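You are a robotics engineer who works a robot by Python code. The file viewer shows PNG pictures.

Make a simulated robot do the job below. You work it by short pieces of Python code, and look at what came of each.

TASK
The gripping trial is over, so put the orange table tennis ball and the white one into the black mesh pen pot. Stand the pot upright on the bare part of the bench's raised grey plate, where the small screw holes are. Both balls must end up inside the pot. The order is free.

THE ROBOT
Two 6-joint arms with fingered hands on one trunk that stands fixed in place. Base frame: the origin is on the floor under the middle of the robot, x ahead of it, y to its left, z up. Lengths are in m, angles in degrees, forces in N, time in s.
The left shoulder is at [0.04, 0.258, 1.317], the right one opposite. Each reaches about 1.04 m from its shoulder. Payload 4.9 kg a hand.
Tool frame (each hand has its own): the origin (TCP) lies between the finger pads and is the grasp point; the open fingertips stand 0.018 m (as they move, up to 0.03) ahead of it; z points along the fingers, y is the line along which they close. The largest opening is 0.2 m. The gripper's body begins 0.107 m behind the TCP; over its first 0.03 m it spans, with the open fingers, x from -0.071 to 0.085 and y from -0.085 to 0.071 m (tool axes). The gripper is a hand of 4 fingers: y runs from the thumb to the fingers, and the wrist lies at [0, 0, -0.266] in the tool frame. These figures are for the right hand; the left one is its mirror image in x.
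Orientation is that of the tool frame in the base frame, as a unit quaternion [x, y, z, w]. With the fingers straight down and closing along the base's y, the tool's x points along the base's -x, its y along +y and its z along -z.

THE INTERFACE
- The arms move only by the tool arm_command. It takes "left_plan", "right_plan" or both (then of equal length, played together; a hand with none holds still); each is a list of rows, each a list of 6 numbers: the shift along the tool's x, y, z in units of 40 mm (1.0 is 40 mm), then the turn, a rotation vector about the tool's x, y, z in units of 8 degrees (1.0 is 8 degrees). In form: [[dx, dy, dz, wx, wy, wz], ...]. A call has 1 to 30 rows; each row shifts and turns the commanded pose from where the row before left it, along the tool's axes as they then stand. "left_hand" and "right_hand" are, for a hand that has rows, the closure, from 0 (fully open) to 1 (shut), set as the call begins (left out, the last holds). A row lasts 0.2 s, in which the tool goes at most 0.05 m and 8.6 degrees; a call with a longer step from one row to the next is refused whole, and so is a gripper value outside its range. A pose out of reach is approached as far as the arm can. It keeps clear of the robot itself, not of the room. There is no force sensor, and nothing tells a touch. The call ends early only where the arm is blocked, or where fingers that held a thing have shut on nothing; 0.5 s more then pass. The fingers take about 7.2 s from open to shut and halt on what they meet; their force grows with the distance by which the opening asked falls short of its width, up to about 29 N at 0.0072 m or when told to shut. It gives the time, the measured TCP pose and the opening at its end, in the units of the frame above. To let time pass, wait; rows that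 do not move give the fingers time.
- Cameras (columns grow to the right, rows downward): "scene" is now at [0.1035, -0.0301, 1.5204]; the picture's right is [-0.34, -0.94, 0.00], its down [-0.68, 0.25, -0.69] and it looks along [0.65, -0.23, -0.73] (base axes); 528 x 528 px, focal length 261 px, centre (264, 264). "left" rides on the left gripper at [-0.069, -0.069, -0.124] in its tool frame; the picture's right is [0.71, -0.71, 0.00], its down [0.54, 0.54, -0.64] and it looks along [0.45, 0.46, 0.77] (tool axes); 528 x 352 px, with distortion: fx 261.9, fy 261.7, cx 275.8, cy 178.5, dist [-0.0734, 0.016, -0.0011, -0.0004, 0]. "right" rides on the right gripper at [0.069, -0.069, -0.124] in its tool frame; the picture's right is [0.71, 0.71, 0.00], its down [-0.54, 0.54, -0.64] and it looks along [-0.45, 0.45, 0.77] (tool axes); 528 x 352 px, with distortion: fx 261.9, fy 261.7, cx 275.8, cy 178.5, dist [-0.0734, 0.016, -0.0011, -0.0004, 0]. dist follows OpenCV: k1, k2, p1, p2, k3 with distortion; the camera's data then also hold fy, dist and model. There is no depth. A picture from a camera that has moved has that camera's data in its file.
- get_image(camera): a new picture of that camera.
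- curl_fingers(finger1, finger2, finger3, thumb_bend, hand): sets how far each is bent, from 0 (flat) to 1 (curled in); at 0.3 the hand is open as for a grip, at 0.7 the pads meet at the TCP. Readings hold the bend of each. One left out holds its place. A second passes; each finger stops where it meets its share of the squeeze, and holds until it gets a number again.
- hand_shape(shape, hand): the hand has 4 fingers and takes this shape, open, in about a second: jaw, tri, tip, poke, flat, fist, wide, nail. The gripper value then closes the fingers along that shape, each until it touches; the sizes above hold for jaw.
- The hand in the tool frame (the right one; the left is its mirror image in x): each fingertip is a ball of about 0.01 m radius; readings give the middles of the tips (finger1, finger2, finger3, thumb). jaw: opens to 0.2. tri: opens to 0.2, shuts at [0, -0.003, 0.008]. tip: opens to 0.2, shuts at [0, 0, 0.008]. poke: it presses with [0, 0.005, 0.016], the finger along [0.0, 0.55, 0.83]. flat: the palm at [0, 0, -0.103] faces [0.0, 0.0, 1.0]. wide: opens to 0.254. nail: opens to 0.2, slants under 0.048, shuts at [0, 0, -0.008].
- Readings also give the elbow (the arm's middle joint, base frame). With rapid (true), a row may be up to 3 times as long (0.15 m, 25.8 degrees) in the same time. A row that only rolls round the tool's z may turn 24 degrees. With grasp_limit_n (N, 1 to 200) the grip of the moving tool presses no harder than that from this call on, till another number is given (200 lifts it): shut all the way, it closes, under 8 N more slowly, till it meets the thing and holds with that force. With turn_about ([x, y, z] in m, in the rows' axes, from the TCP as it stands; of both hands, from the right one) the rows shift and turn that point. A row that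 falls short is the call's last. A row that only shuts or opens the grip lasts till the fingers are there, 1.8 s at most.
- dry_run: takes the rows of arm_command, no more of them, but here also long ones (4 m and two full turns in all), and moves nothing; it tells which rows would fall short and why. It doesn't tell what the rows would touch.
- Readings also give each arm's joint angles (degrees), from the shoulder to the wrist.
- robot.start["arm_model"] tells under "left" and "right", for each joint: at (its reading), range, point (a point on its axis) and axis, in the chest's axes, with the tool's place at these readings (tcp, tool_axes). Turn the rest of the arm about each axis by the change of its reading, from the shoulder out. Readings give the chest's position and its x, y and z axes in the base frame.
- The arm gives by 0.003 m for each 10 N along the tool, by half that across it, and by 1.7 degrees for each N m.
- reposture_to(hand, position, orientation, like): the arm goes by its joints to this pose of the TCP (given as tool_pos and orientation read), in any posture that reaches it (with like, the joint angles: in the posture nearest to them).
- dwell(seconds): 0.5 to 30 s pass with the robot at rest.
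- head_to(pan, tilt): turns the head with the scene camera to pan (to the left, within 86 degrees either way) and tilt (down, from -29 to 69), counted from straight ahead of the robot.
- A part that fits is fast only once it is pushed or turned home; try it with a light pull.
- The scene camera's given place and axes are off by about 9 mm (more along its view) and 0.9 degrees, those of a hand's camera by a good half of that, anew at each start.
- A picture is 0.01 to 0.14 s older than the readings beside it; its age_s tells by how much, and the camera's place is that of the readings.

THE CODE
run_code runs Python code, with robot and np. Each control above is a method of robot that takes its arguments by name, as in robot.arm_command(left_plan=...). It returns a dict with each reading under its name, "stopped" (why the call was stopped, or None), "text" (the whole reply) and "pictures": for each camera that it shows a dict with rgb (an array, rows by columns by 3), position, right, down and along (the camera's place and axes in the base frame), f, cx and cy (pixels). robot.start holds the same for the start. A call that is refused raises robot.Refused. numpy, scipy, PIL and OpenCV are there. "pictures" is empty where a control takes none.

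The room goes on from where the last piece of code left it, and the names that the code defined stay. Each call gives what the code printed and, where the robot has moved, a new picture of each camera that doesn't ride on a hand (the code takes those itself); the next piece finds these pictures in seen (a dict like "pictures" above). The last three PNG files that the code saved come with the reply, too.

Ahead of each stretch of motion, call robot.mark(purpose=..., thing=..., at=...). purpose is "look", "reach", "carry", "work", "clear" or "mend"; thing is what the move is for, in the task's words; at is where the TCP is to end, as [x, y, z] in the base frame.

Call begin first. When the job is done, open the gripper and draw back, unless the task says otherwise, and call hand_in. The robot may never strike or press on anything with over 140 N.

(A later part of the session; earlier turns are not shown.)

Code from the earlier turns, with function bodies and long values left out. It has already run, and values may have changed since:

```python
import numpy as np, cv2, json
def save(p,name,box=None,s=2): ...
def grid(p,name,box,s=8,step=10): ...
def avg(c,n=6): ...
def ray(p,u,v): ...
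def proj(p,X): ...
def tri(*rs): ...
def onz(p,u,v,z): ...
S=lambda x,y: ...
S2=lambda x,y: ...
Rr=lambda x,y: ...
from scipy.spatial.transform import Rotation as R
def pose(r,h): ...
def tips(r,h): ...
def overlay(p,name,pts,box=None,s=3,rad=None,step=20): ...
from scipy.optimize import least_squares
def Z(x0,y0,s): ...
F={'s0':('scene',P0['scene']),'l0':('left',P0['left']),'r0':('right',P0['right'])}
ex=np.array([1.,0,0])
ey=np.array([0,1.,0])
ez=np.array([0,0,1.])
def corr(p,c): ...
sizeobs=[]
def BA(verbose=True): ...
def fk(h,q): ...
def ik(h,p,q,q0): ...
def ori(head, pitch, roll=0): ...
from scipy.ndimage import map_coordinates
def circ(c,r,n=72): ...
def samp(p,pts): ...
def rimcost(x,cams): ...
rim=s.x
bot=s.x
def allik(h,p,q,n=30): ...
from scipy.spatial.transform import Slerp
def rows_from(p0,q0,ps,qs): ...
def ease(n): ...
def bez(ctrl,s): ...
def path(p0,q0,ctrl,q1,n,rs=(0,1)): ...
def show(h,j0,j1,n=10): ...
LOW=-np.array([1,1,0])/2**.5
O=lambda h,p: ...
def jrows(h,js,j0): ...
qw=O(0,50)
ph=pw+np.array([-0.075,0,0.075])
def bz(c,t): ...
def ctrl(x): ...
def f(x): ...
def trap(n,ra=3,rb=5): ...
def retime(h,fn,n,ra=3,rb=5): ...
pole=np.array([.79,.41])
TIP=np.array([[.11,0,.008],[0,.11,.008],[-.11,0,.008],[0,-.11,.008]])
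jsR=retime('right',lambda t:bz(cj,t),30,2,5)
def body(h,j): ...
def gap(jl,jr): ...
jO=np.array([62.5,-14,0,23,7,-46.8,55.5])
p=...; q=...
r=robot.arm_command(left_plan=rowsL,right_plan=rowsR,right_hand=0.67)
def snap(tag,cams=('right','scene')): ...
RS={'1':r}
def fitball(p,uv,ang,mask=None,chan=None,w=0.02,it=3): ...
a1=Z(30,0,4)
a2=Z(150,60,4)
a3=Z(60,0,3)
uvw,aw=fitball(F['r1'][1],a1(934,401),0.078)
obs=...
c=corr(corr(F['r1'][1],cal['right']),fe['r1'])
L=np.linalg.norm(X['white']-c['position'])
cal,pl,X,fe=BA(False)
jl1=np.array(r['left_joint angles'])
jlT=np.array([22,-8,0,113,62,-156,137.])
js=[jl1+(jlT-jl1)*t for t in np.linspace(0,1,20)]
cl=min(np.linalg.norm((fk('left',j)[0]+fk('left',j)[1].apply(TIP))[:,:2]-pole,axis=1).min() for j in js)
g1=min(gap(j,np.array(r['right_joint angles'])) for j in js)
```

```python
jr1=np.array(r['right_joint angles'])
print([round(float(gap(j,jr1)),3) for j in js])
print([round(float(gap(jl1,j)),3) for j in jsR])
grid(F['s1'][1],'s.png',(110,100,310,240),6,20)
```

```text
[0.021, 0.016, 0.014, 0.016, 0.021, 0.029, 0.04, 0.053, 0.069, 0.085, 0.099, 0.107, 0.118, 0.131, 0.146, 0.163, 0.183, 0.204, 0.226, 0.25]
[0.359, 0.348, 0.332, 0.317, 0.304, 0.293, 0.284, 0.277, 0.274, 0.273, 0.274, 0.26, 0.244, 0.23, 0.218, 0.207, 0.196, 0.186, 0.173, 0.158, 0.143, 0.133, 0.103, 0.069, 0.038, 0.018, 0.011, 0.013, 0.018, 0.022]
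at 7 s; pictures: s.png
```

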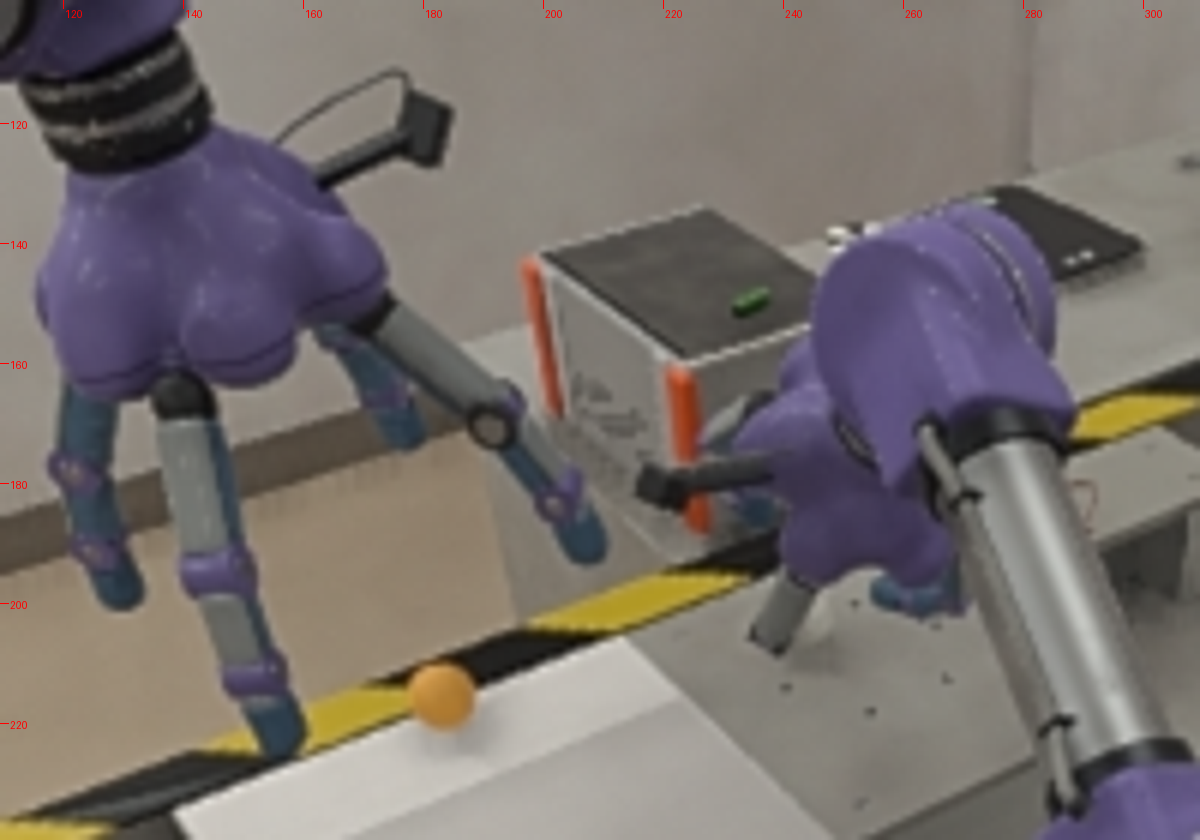

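```python
c=corr(F['r1'][1],cal['right'])
overlay(c,'r.png',tips(r,'right'),(180,80,380,240),6,0.01)
p,q=pose(r,'right');print(q.inv().apply(F['r1'][1]['position']-p),q.inv().apply(X['white']-p))
o,d=ray(c,*uvw);print(q.inv().apply(o+d*.02/np.sin(aw)-p))
# pins
for nm,e,uv in [('dist',-ey,a2(215,222)),('dist',ex,a2(797,160)),('dist',-ex,a2(192,650)),('dist',ey,a2(787,650)),('mid',ex,a2(1032,232)),('mid',-ex,a2(79,887)),('mid',ey,a2(892,887))]:
    o,d=ray(c,*uv);o=q.inv().apply(o-p);d=q.inv().apply(d);n=np.cross(ez,e);n=n*np.sign(o@n);x=o+d*(0.01-o@n)/(d@n);print(nm,x@e,x[2])
print(np.degrees((q*qw.inv()).as_rotvec()),p-ph)
```

```text
[ 0.0682 -0.0697 -0.1233] [-0.0075 -0.006   0.1113]
[-0.0078 -0.0061  0.1106]
dist 0.054801531164622386 -0.015707848422261
dist 0.0611662913218059 -0.008232131522637742
dist 0.06337522029170847 -0.008104455809641878
dist 0.06049102811170337 -0.009793068695131663
mid 0.07535557151013636 -0.046200423794750534
mid 0.07973646962757674 -0.04600041100289416
mid 0.07490737520407412 -0.047851168623570264
[-0.137  -0.168   0.1616] [-0.0003  0.0004  0.0002]
at 7 s; pictures: r.png
```

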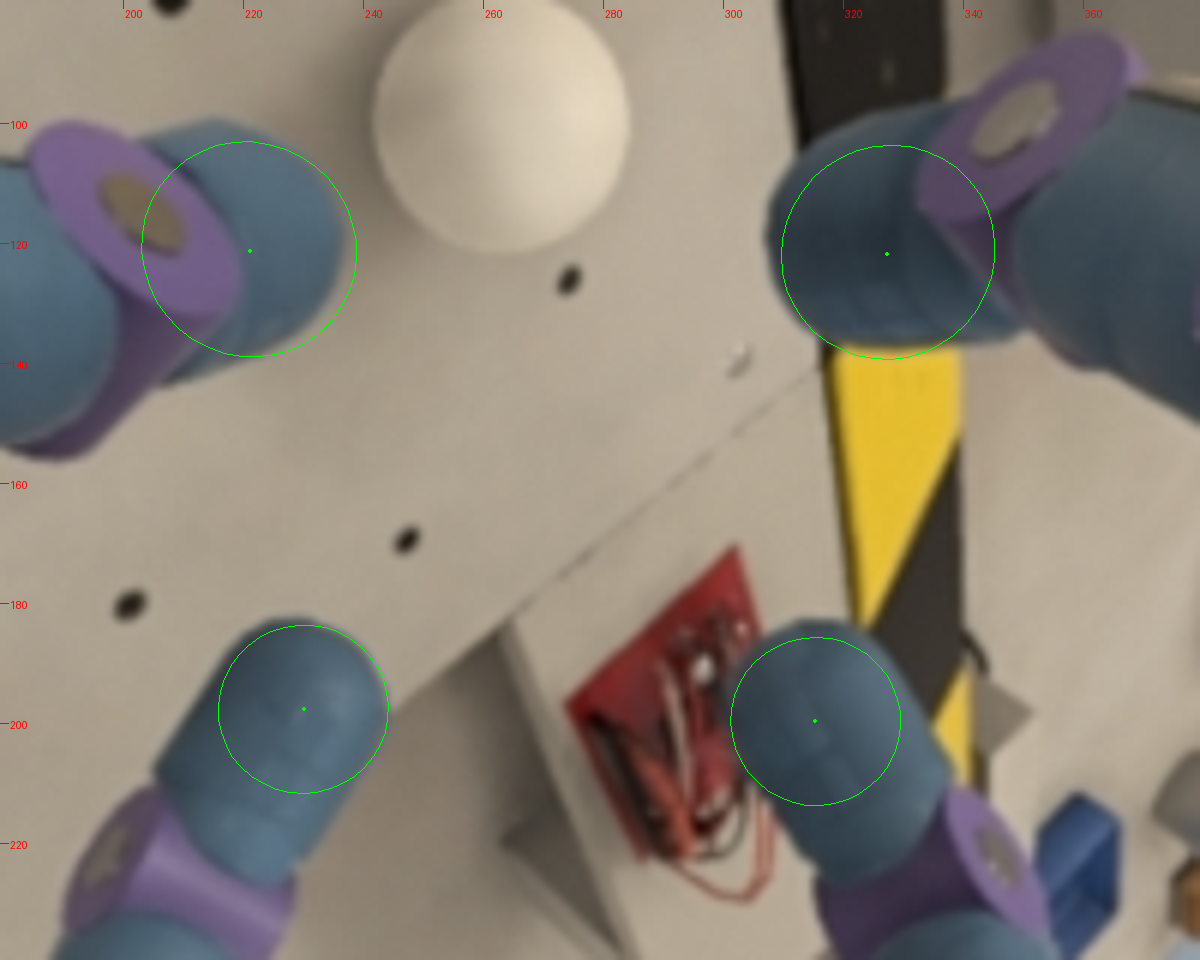

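```python
def ballpose(B,q,c=0.016,z=0.008): return B-q.apply(LOW*c+ez*z)
p,q=pose(r,'right');cp=(p+ph)/2;cq=Slerp([0,1],R.concatenate([q,qw]))(.5)
pw=ballpose(X['white'],qw)
rows,_,_=path(cp,cq,[pw+[-.035,0,.028],pw],qw,8)
robot.mark(purpose='reach',thing='white table tennis ball',at=[float(v) for v in pw])
r=robot.arm_command(right_plan=rows,grasp_limit_n=4);cp,cq=pw,qw
def rep(r):
    print(r['stopped'],r['clock'],*[f"{k}: {r['right_'+k]}" for k in('tool_pos','orientation','width','bend','fingertips','joint angles')],sep='\n')
    p,q=pose(r,'right');print('err',p-cp,np.degrees((q*cq.inv()).as_rotvec()))
rep(r);RS['2']=r;V=snap('2',('right',))
overlay(V['right'],'r.png',[X['white']],(130,40,410,280),4,0.02)
```

```text
max step 0.01982059291859671 0.025871484780418605
None
9.1
tool_pos: [0.9513, -0.2624, 0.9338]
orientation: [0.867, 0.362, 0.316, 0.13]
width: 0.0649
bend: [0.57, 0.57, 0.57, 0.57]
fingertips: [[0.0431, 0.001, 0.0085], [-0.0006, 0.0434, 0.0072], [-0.0429, -0.0003, 0.0082], [0.0, -0.0412, 0.0081]]
joint angles: [60.5, 0.5, 0.0, 30.7, 16.9, -59.8, 60.2]
err [0.0005 0.0015 0.0016] [-0.0155  0.0289  0.3186]
at 9 s; pictures: scene, r.png
```

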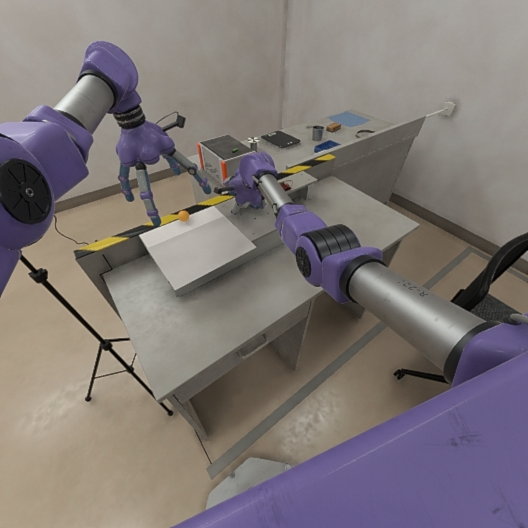

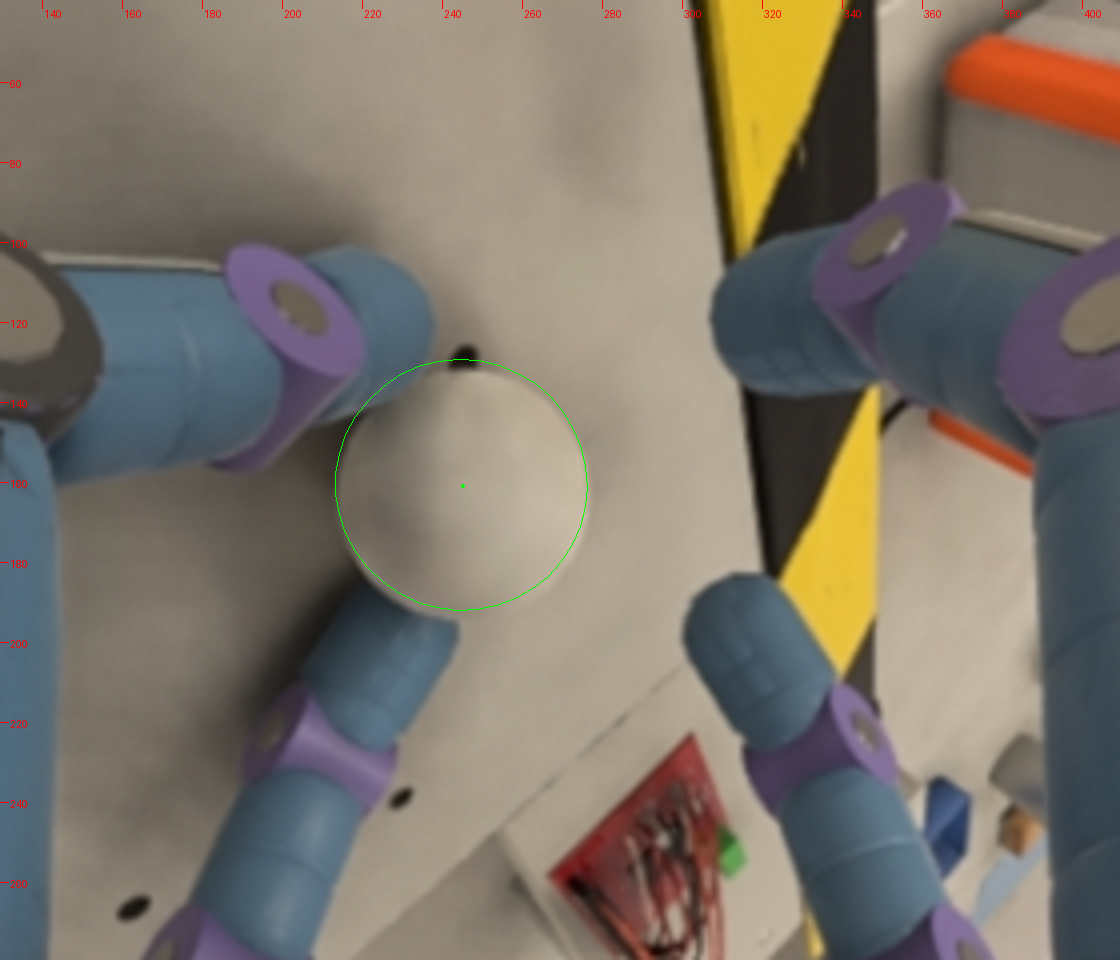

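```python
uv2,aw2=fitball(F['r2'][1],(245.3,162.8),0.119,mask=lambda u,v:not(u<238 and v<148),w=0.012)
def toolcam():
    M=np.array([[2**-.5,2**-.5,0],[-.5417,.5417,-.6428],[-.4545,.4545,.766]])
    p=dict(F['r0'][1]);p['position']=np.array([.069,-.069,-.124]);p['right'],p['down'],p['along']=M;return corr(p,cal['right'])
TC=toolcam()
def balltool(uv,a):
    o,d=ray(TC,*uv);return o+d*.02/np.sin(a)
bt=balltool(uv2,aw2);print(bt,'with tip offset',balltool(np.array(uv2)+[1.5,2],aw2))
p,q=pose(r,'right');print(q.inv().apply(X['white']-p),q.inv().apply(F['r2'][1]['position']-p))
print(tips(r,'right'))
print(np.linalg.norm(np.array(r['right_fingertips'])-bt,axis=1))
b=Z(130,40,4)
print(proj(V['right'],[X['h2'],X['h3']]),b(401,798),b(134,908))
print(proj(TC,r['right_fingertips']))
```

```text
ball [245.6807 163.539 ] 0.11840990305713964 dist 0.16930013787792214 n 62 med res 0.08113090412123161
[-0.0117 -0.0113  0.0083] with tip offset [-0.0118 -0.0099  0.0076]
[-0.0133 -0.0113  0.009 ] [ 0.0667 -0.0681 -0.1246]
[[ 0.9805 -0.2325  0.9473]
 [ 0.9793 -0.2934  0.9477]
 [ 0.9333 -0.2926  0.9079]
 [ 0.934  -0.2334  0.9089]]
[0.0562 0.0559 0.0331 0.0321]
[[229.2361 237.3194]
 [162.0117 264.2984]] (229.75, 239.0) (163.0, 266.5)
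[[325.2882 121.4583]
 [313.5981 199.224 ]
 [228.661  197.0154]
 [219.8457 122.3702]]
at 9 s; pictures: none, as the robot has not moved
```

```python
r=robot.curl_fingers(finger1=0.662,finger2=0.662,hand='right');rep(r)
V=snap('3',('right',));overlay(V['right'],'r.png',[X['white']],(130,40,410,280),4,0.02)
```

```text
None
10.0
tool_pos: [0.9513, -0.2625, 0.9339]
orientation: [0.867, 0.361, 0.317, 0.13]
width: 0.0416
bend: [0.58, 0.58, 0.57, 0.57]
fingertips: [[0.0393, -0.0002, 0.0088], [0.0, 0.0391, 0.0095], [-0.0429, -0.0003, 0.0082], [0.0, -0.0412, 0.0081]]
joint angles: [60.5, 0.5, 0.0, 30.7, 16.9, -59.8, 60.2]
err [0.0005 0.0014 0.0017] [ 0.062  -0.0857  0.2341]
at 10 s; pictures: scene, r.png
```

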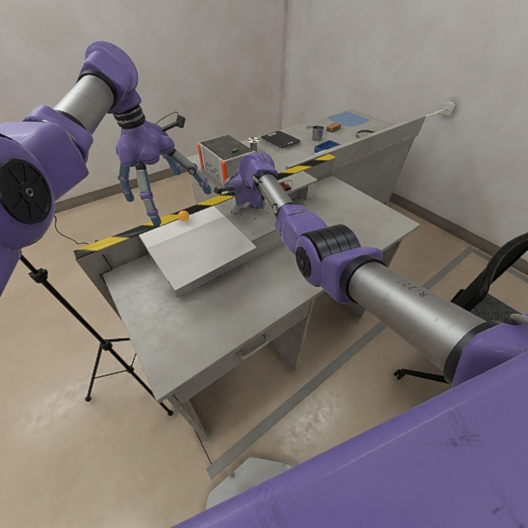

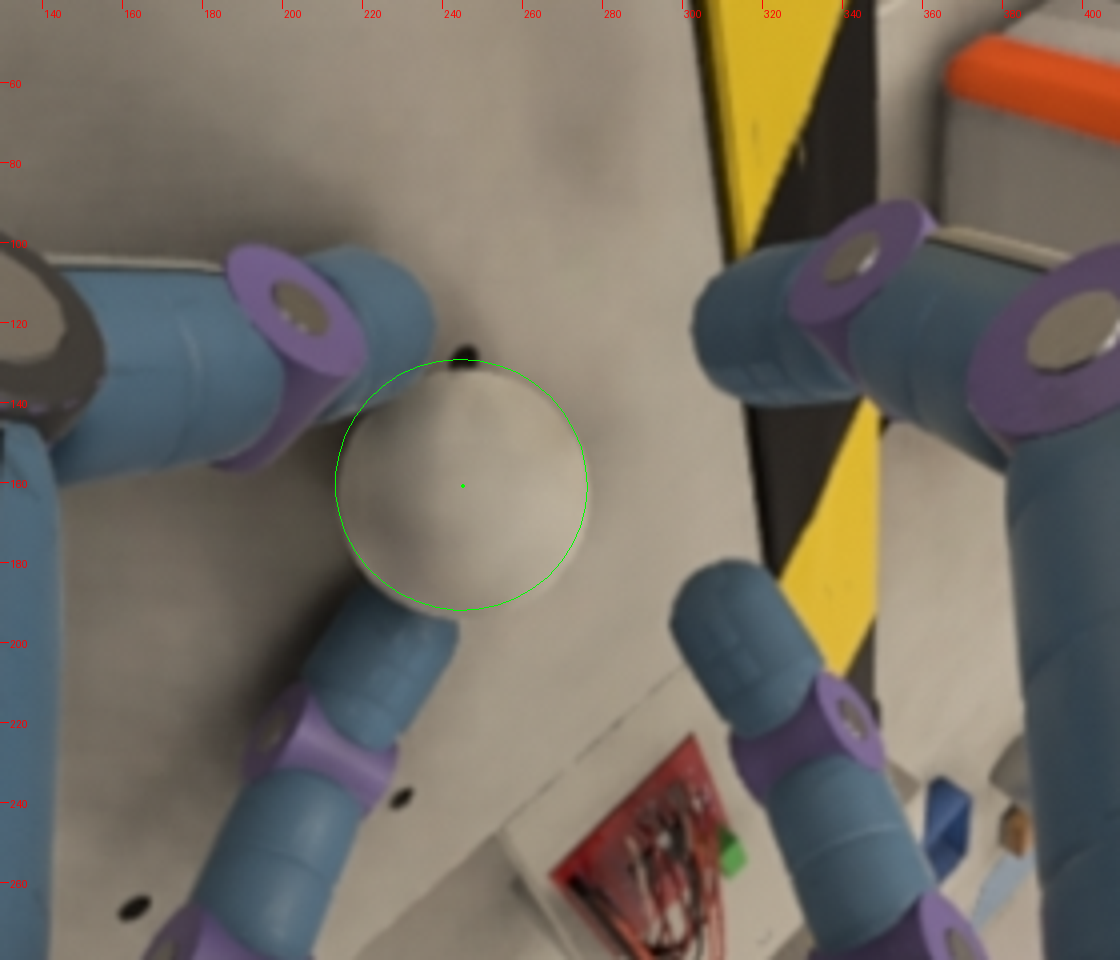

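```python
print(r['text'])
g=robot.get_image(camera='right');print({k:v for k,v in g.items() if k!='pictures'})
V=snap('3',('right',));overlay(V['right'],'r.png',[X['white']],(130,40,410,280),4,0.02)
```

```text
clock: 10.0
left_tool_pos: [0.7771, -0.0044, 1.1214]
left_orientation: [0.192, 0.979, -0.071, 0.017]
left_width: 0.2001
left_shape: jaw
left_bend: [0.3, 0.3, 0.3, 0.3]
left_fingertips: [[-0.1102, 0.0, 0.0084], [-0.0005, 0.1099, 0.0083], [0.1104, -0.0002, 0.0081], [0.0003, -0.1098, 0.008]]
left_joint angles: [94.5, -16.9, 0.0, 1.2, 46.4, -113.2, 122.5]
left_elbow: [0.3919, 0.148, 1.3767]
right_tool_pos: [0.9513, -0.2625, 0.9339]
right_orientation: [0.867, 0.361, 0.317, 0.13]
right_width: 0.0416
right_shape: fingers
right_bend: [0.58, 0.58, 0.57, 0.57]
right_fingertips: [[0.0393, -0.0002, 0.0088], [0.0, 0.0391, 0.0095], [-0.0429, -0.0003, 0.0082], [0.0, -0.0412, 0.0081]]
right_joint angles: [60.5, 0.5, 0.0, 30.7, 16.9, -59.8, 60.2]
right_elbow: [0.3813, -0.2636, 1.16]
chest position: [-0.0002, 0.0012, 1.3161]
chest axes: [[1.0, 0.0, 0.0002], [0.0, 1.0, 0.0], [-0.0002, 0.0, 1.0]]
head pan, tilt: [-19.9, 46.7]
{'stopped': None, 'text': 'taken', 'taken': ''}
at 10 s; pictures: r.png
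```

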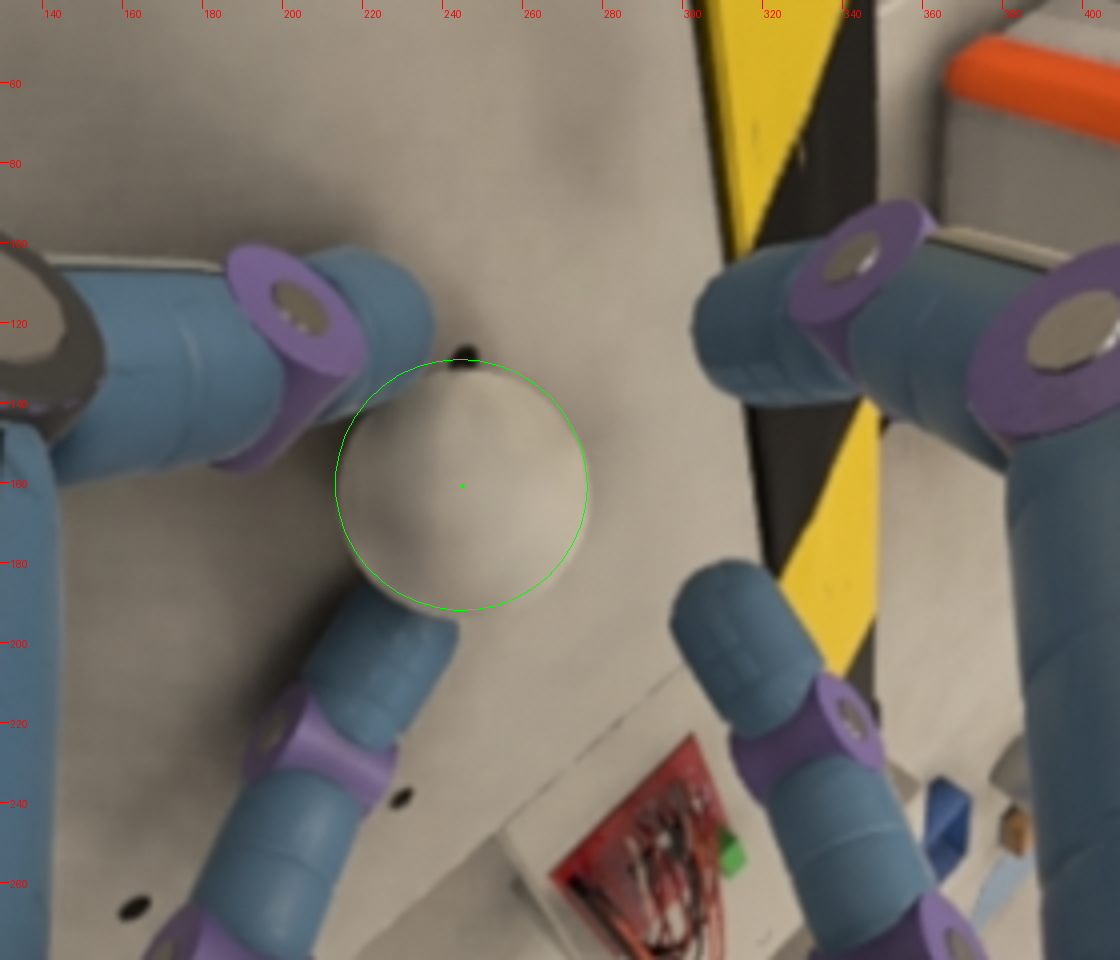

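```python
r=robot.dwell(seconds=0.5);rep(r)
V=snap('3',('right',));overlay(V['right'],'r.png',[X['white']],(130,40,410,280),3,0.02)
```

```text
None
10.5
tool_pos: [0.9513, -0.2625, 0.9339]
orientation: [0.867, 0.361, 0.317, 0.13]
width: 0.0399
bend: [0.59, 0.59, 0.57, 0.57]
fingertips: [[0.0372, -0.0006, 0.0095], [-0.0004, 0.0369, 0.0088], [-0.0429, -0.0003, 0.0082], [0.0, -0.0412, 0.0081]]
joint angles: [60.5, 0.5, 0.0, 30.7, 17.0, -59.8, 60.2]
err [0.0005 0.0014 0.0017] [ 0.062  -0.0857  0.2341]
at 11 s; pictures: scene, r.png
```

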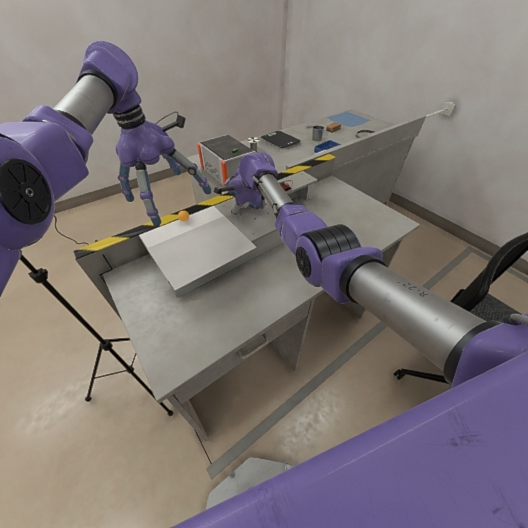

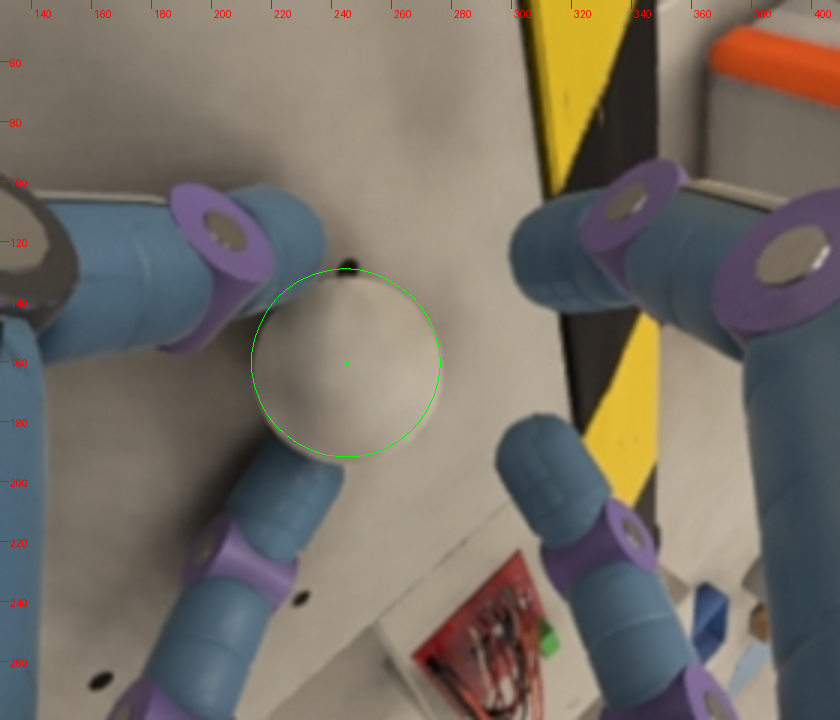

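```python
r=robot.dwell(seconds=3.9);rep(r)
V=snap('3',('right',));overlay(V['right'],'r.png',[X['white']],(130,40,410,280),3,0.02)
print(np.linalg.norm(np.array(r['right_fingertips'])-[-0.0118,-0.0106,0.008],axis=1))
```

```text
None
14.4
tool_pos: [0.9512, -0.2625, 0.9339]
orientation: [0.867, 0.361, 0.317, 0.13]
width: 0.0304
bend: [0.66, 0.66, 0.57, 0.57]
fingertips: [[0.0196, 0.0004, 0.009], [0.0003, 0.0204, 0.0088], [-0.0429, -0.0003, 0.0082], [0.0, -0.0412, 0.0081]]
joint angles: [60.5, 0.5, 0.0, 30.7, 17.0, -59.8, 60.2]
err [0.0004 0.0014 0.0017] [ 0.062  -0.0857  0.2341]
[0.0333 0.0333 0.0328 0.0328]
at 14 s; pictures: scene, r.png
```

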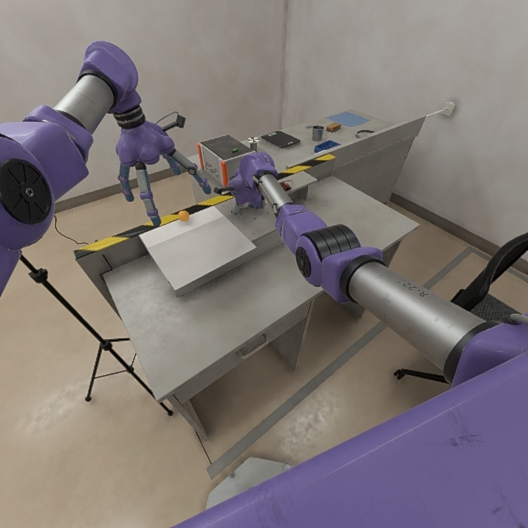

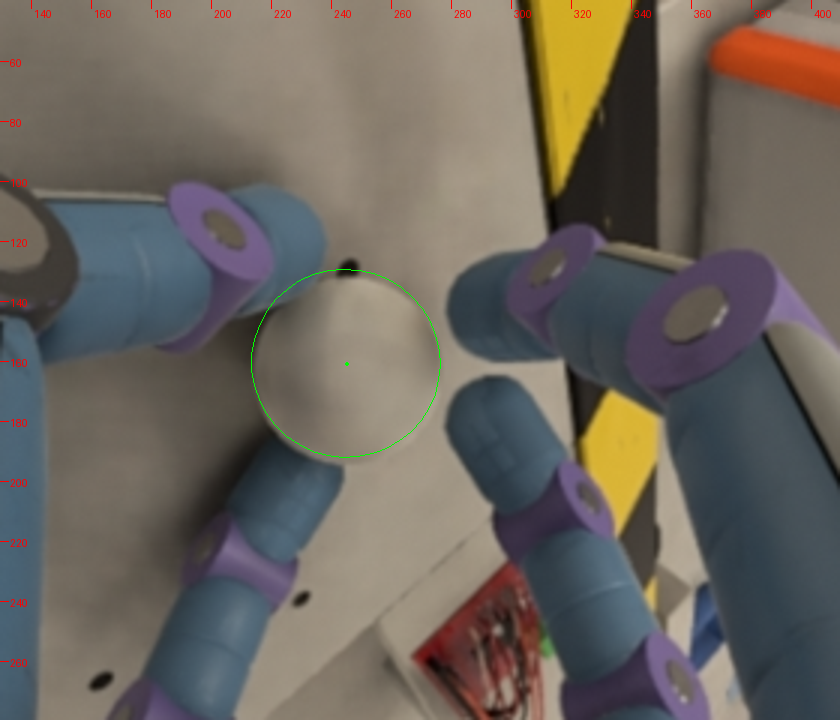

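```python
r=robot.curl_fingers(finger1=0.682,finger2=0.680,finger3=0.592,thumb_bend=0.597,hand='right');rep(r)
r=robot.dwell(seconds=0.5);rep(r)
V=snap('4',('right',));overlay(V['right'],'r.png',[X['white']],(130,40,410,280),4,0.02)
uv,a=fitball(F['r4'][1],uv2,aw2,mask=lambda u,v:not(u<242 and v<150) and u<270,w=0.015);bt=balltool(uv,a);print(bt,np.linalg.norm(np.array(r['right_fingertips'])-bt,axis=1))
```

```text
None
15.7
tool_pos: [0.95, -0.2645, 0.9335]
orientation: [0.867, 0.361, 0.317, 0.131]
width: 0.0255
bend: [0.68, 0.67, 0.58, 0.59]
fingertips: [[0.0167, 0.0002, 0.0076], [0.0, 0.0161, 0.0082], [-0.038, -0.0006, 0.0091], [-0.0001, -0.0371, 0.0079]]
joint angles: [60.5, 0.5, 0.0, 30.6, 16.7, -59.6, 60.2]
err [-0.0008 -0.0006  0.0013] [-0.0376 -0.1269  0.1978]
None
16.2
tool_pos: [0.9499, -0.2642, 0.9334]
orientation: [0.867, 0.361, 0.317, 0.131]
width: 0.0257
bend: [0.67, 0.67, 0.59, 0.59]
fingertips: [[0.0167, 0.0002, 0.0076], [0.0006, 0.0159, 0.009], [-0.0369, -0.0006, 0.0084], [-0.0001, -0.0371, 0.0079]]
joint angles: [60.5, 0.5, 0.0, 30.7, 16.7, -59.6, 60.2]
err [-0.0009 -0.0003  0.0012] [-0.0376 -0.1269  0.1978]
ball [247.5097 164.6383] 0.11905417177240821 dist 0.1683882577601696 n 42 med res 0.07721423117327877
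[-0.0109 -0.0104  0.0072] [0.0296 0.0287 0.0278 0.0288]
at 16 s; pictures: scene, r.png
```

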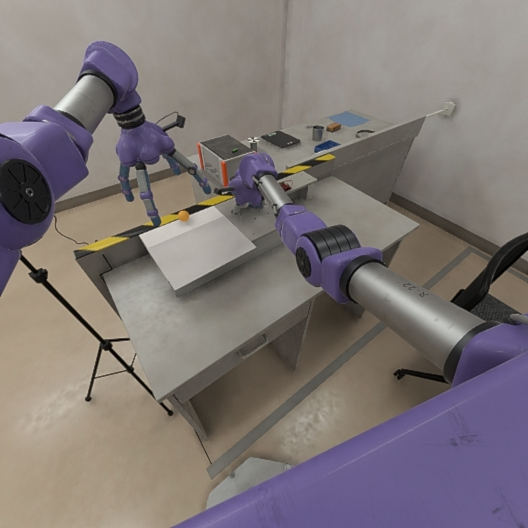

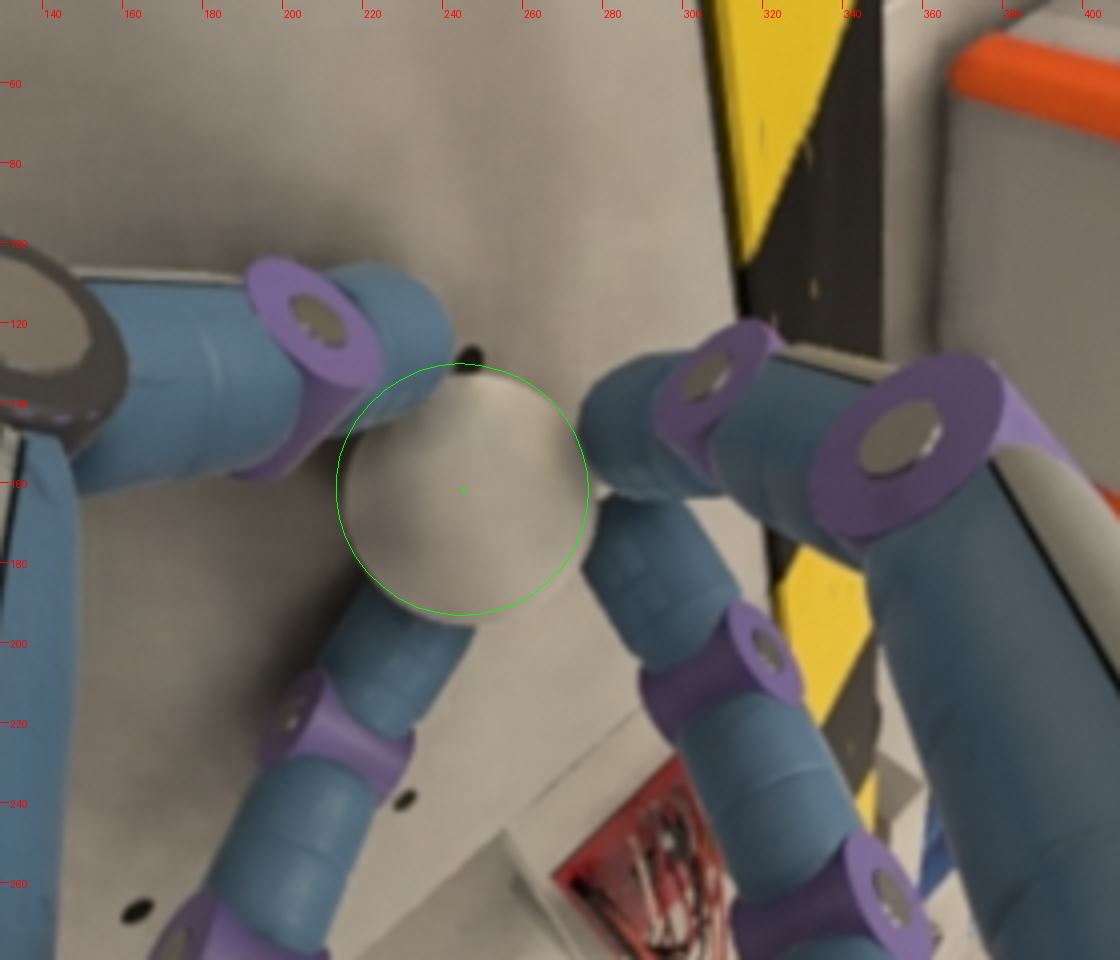

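```python
POT=np.array([.6550,-.5033,.8935])
qd=O(-20,75);pd=POT+[0,0,.021]-qd.apply(bt)
robot.mark(purpose='carry',thing='white table tennis ball',at=[float(v) for v in pd])
p1=cp+[-.012,-.002,.035]
rows,_,_=path(cp,cq,[cp+[0,0,.015],p1],cq,4)
r=robot.arm_command(right_plan=rows);cp=p1;rep(r)
V=snap('5',('right',));overlay(V['right'],'r.png',[],(130,40,410,280),3)
hm=lambda u,v:not(u<242 and v<150) and u<270
uv,a=fitball(F['r5'][1],uv,a,mask=hm,w=0.015);bt=balltool(uv,a);print(bt,np.linalg.norm(np.array(r['right_fingertips'])-bt,axis=1))
```

```text
max step 0.013247422950721396 0.0
None
17.2
tool_pos: [0.9394, -0.2664, 0.9679]
orientation: [0.867, 0.36, 0.317, 0.132]
width: 0.0258
bend: [0.67, 0.67, 0.59, 0.59]
fingertips: [[0.0167, 0.0002, 0.0076], [-0.0005, 0.015, 0.0089], [-0.0369, -0.0006, 0.0084], [-0.0003, -0.0379, 0.0079]]
joint angles: [56.7, 0.7, 0.0, 42.6, 19.9, -69.4, 63.3]
err [ 0.0006 -0.0005  0.0007] [-0.1009 -0.1831  0.0621]
ball [247.8442 164.6974] 0.11861221375405068 dist 0.16901272343339008 n 40 med res 0.10701969584894458
[-0.0111 -0.01    0.0077] [0.0296 0.0272 0.0275 0.0299]
at 17 s; pictures: scene, r.png
```

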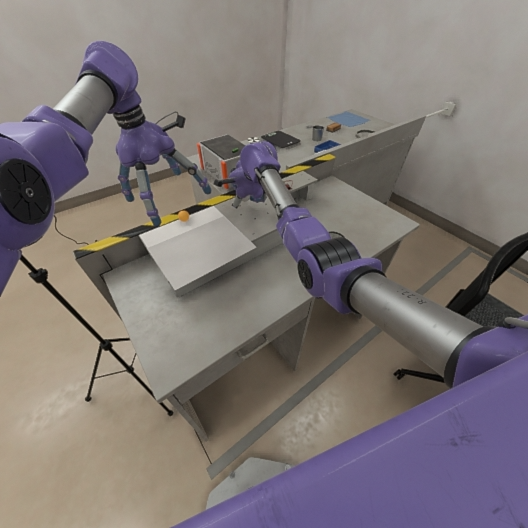

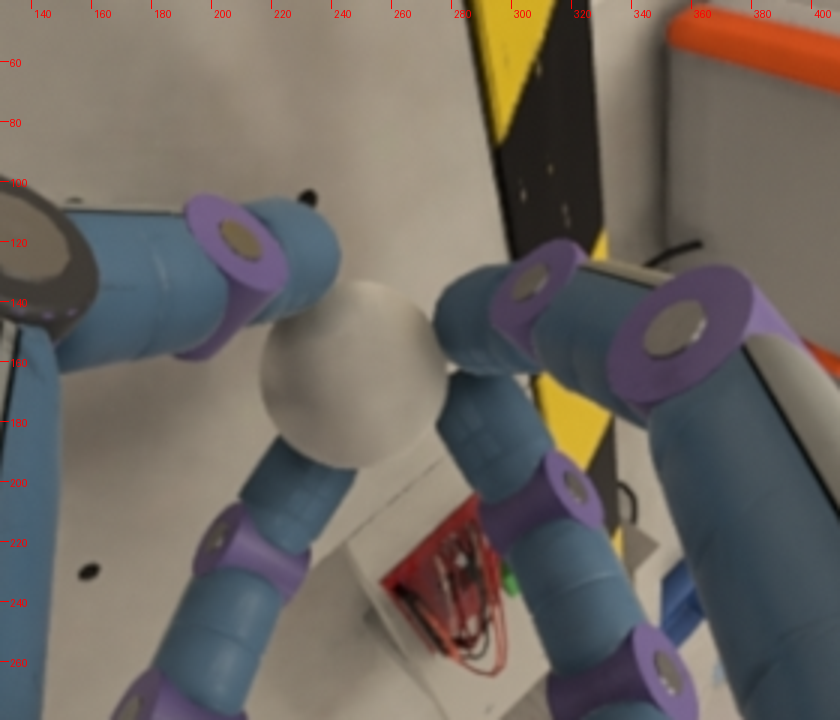

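```python
def check(ps,qs,j0,jl):
    j=np.array(j0,float);out=[]
    for p,q in zip(ps,qs):
        j,e=ik('right',p,q,j);out.append((e,gap(np.array(jl),j)))
    out=np.array(out);print('ik err',out[:,0].max(),'gap',out[:,1].min(),'end',j.round(1));return out[:,0].max()<1 and out[:,1].min()>.02
bt=np.array([-.011,-.010,.0075])
qd=O(-18,70);pd=POT+[0,0,.021]-qd.apply(bt)
rows,ps,qs=path(cp,cq,[cp+[-.05,-.05,.04],pd+[.01,.01,.11],pd],qd,16,(0,.9))
t=robot.dry_run(right_plan=rows)['text'];print(t)
assert check(ps,qs,r['right_joint angles'],r['left_joint angles']) and 'every row' in t
robot.mark(purpose='carry',thing='white table tennis ball',at=[float(v) for v in pd])
r=robot.arm_command(right_plan=rows);cp,cq=pd,qd;rep(r);RS['6']=r
V=snap('6');pts=list(circ(rim[:3],rim[3],24))+list(circ(bot[:3],bot[3],24))
overlay(V['right'],'r.png',pts,(100,0,400,270),4)
overlay(V['scene'],'s.png',pts,(280,190,380,290),8)
```

```text
max step 0.03905334346276841 2.9163629459432663
every row is in reach
right fingertips at the last pose, as now bent (base frame): [[0.683, -0.5, 0.924], [0.676, -0.521, 0.922], [0.638, -0.525, 0.911], [0.653, -0.474, 0.91]]
ik err 5.216037707048643e-11 gap 0.06745999303952084 end [  25.1   31.9    0.    88.2   64.3 -115.8   99.1]
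None
20.8
tool_pos: [0.6667, -0.5084, 0.9278]
orientation: [0.957, 0.231, 0.149, 0.09]
width: 0.0258
bend: [0.67, 0.67, 0.59, 0.59]
fingertips: [[0.0167, 0.0002, 0.0076], [-0.0005, 0.015, 0.0089], [-0.0369, -0.0006, 0.0084], [-0.0003, -0.0379, 0.0079]]
joint angles: [25.1, 32.0, 0.0, 88.1, 64.5, -115.7, 99.0]
err [ 0.0007 -0.0023  0.0012] [ 0.0801 -0.0827  0.1588]
at 21 s; pictures: scene, r.png, s.png
```

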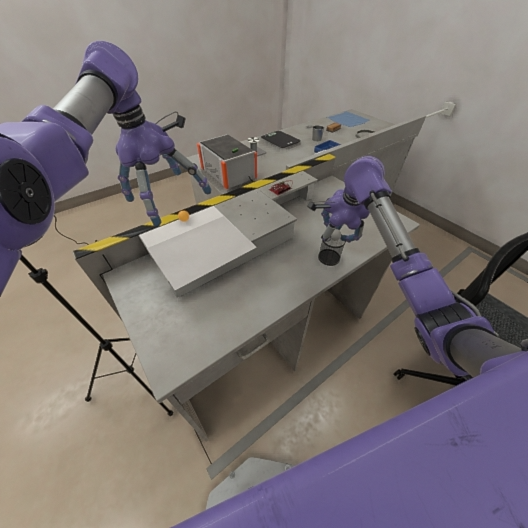

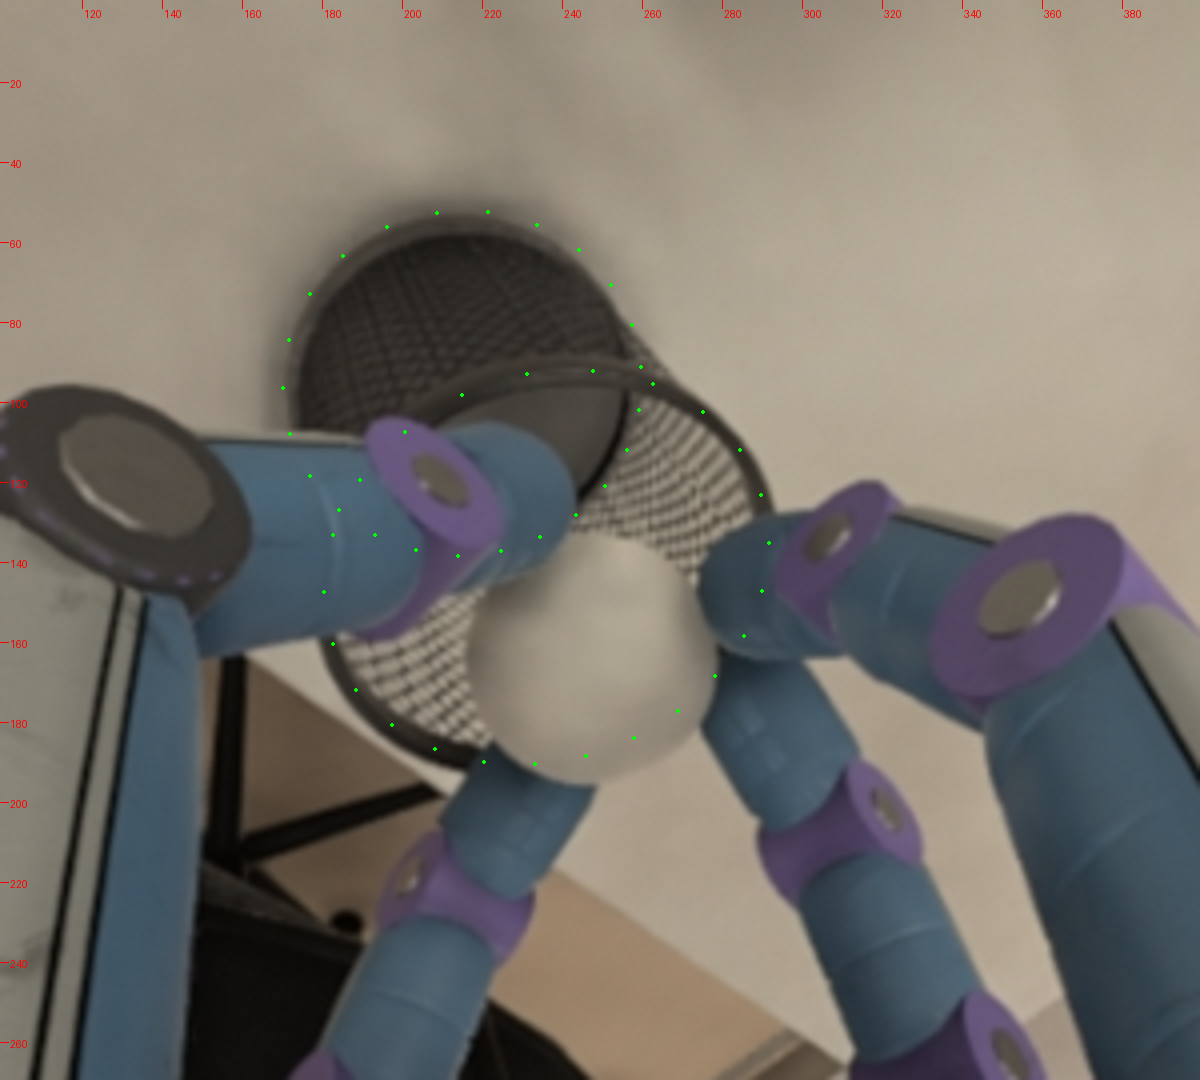

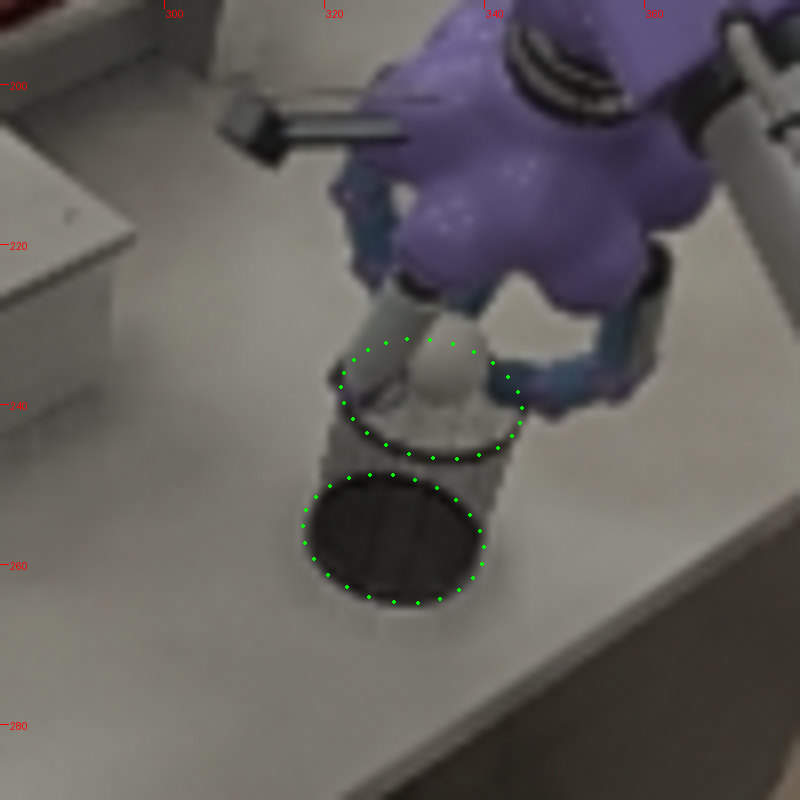

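```python
robot.mark(purpose='clear',thing='white table tennis ball',at=[float(v) for v in pd])
r=robot.curl_fingers(finger1=0.66,finger2=0.66,finger3=0.565,thumb_bend=0.565,hand='right');rep(r)
V=snap('7')
overlay(V['right'],'r.png',pts,(100,0,400,270),4)
overlay(V['scene'],'s.png',[],(280,190,380,290),8)
```

```text
None
22.1
tool_pos: [0.6668, -0.5082, 0.928]
orientation: [0.957, 0.231, 0.149, 0.09]
width: 0.0334
bend: [0.66, 0.66, 0.56, 0.56]
fingertips: [[0.0186, 0.0006, 0.008], [-0.0011, 0.0196, 0.0092], [-0.0438, 0.0002, 0.0075], [-0.0001, -0.0437, 0.0084]]
joint angles: [25.1, 32.0, 0.0, 88.2, 64.5, -115.7, 99.0]
err [ 0.0008 -0.0021  0.0014] [ 0.0801 -0.0827  0.1588]
at 22 s; pictures: scene, r.png, s.png
```

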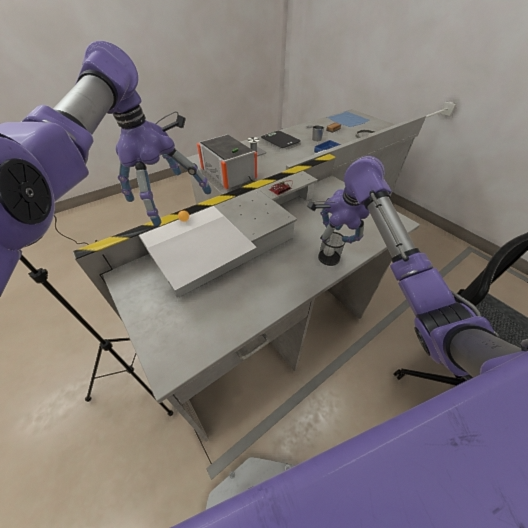

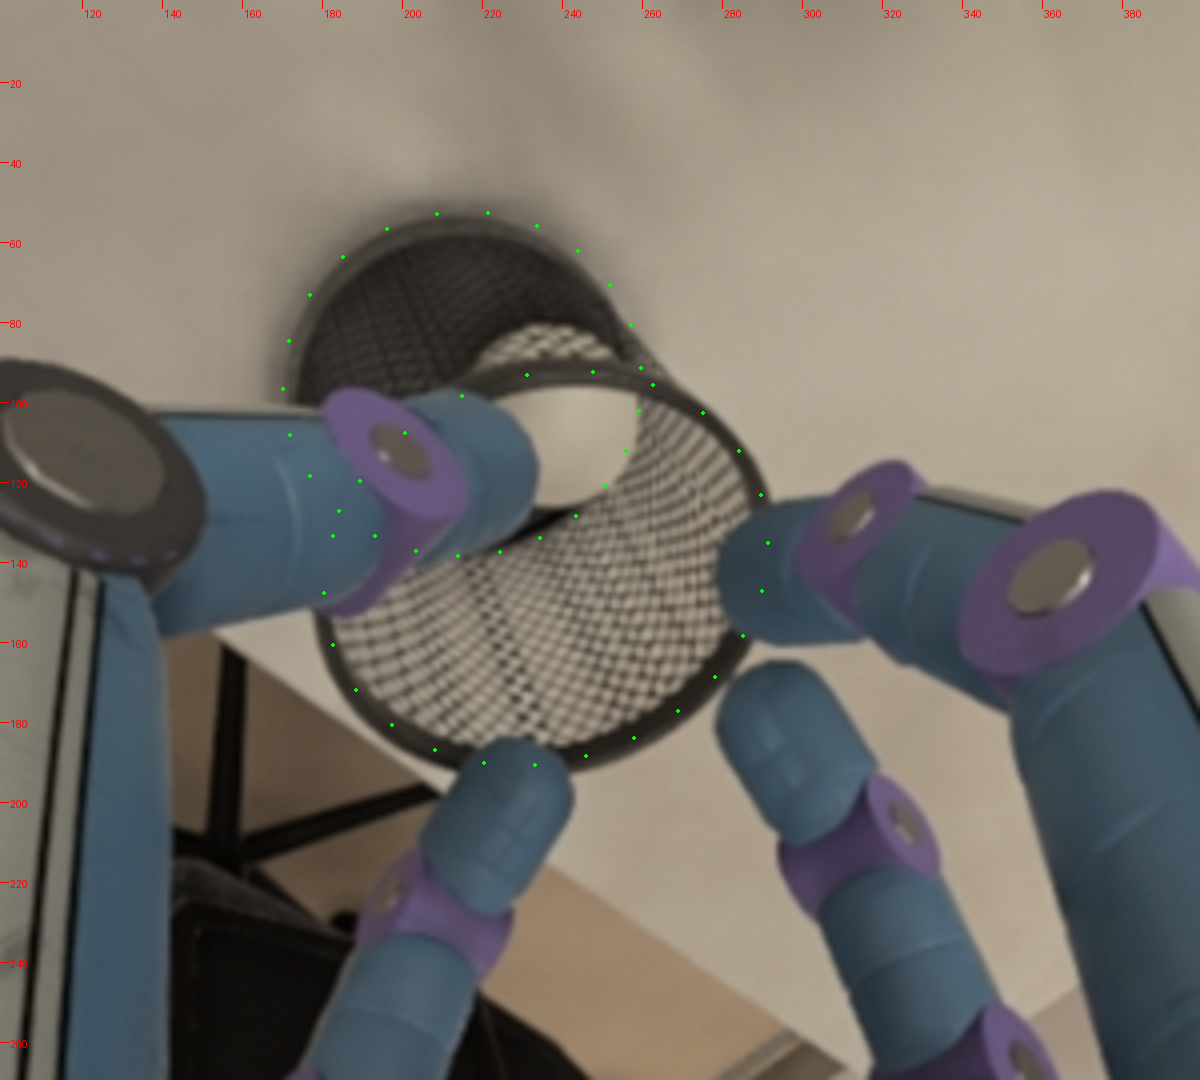

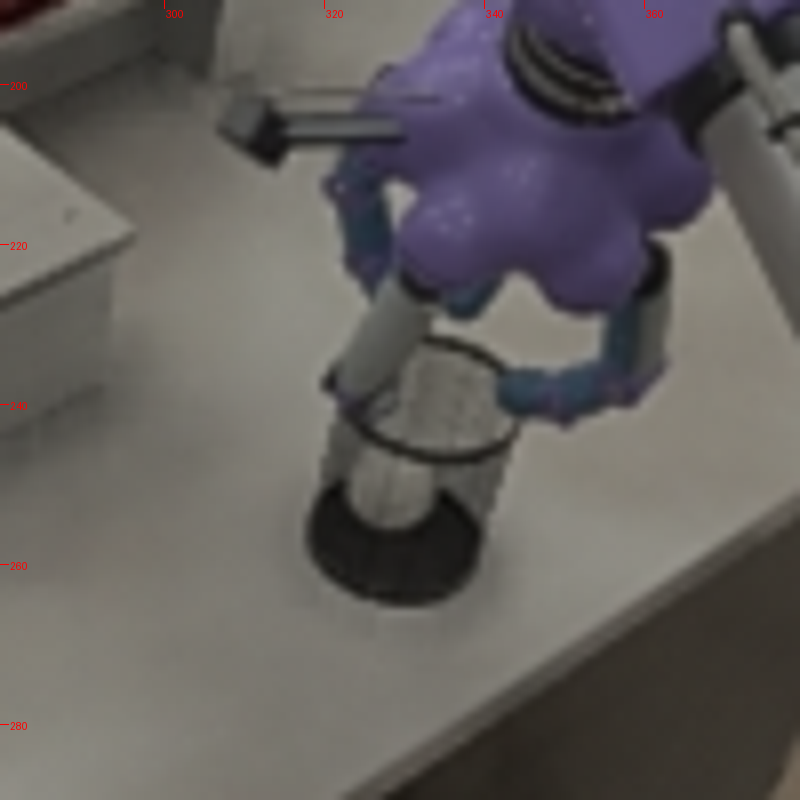

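```python
p,q,_=fk('left',jlT)
robot.mark(purpose='clear',thing='way to the orange table tennis ball',at=[float(v) for v in p])
r=robot.reposture_to(hand='left',position=[float(v) for v in p],orientation=[float(v) for v in q.as_quat()],like=[float(v) for v in jlT])
print(r['text'])
```

```text
clock: 27.0
left_tool_pos: [0.6001, 0.2075, 0.9928]
left_orientation: [0.161, 0.972, -0.006, 0.171]
left_width: 0.2001
left_shape: jaw
left_bend: [0.3, 0.3, 0.3, 0.3]
left_fingertips: [[-0.1102, 0.0, 0.0084], [-0.0005, 0.1099, 0.0083], [0.1104, -0.0002, 0.0081], [0.0003, -0.1098, 0.008]]
left_joint angles: [21.9, -7.6, 0.0, 113.1, 62.6, -155.8, 137.1]
left_elbow: [0.2081, 0.2076, 0.9849]
right_tool_pos: [0.6668, -0.5081, 0.928]
right_orientation: [0.957, 0.23, 0.149, 0.09]
right_width: 0.0336
right_shape: fingers
right_bend: [0.66, 0.66, 0.56, 0.56]
right_fingertips: [[0.0186, 0.0006, 0.008], [-0.0011, 0.0196, 0.0092], [-0.0438, 0.0002, 0.0075], [-0.0001, -0.0437, 0.0084]]
right_joint angles: [25.1, 32.0, 0.0, 88.2, 64.6, -115.7, 99.0]
right_elbow: [0.2049, -0.4583, 1.0447]
chest position: [-0.0, 0.0011, 1.3161]
chest axes: [[1.0, 0.0, 0.0], [0.0, 1.0, 0.0], [0.0, 0.0, 1.0]]
head pan, tilt: [-19.9, 46.7]
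at 27 s; pictures: scene
```

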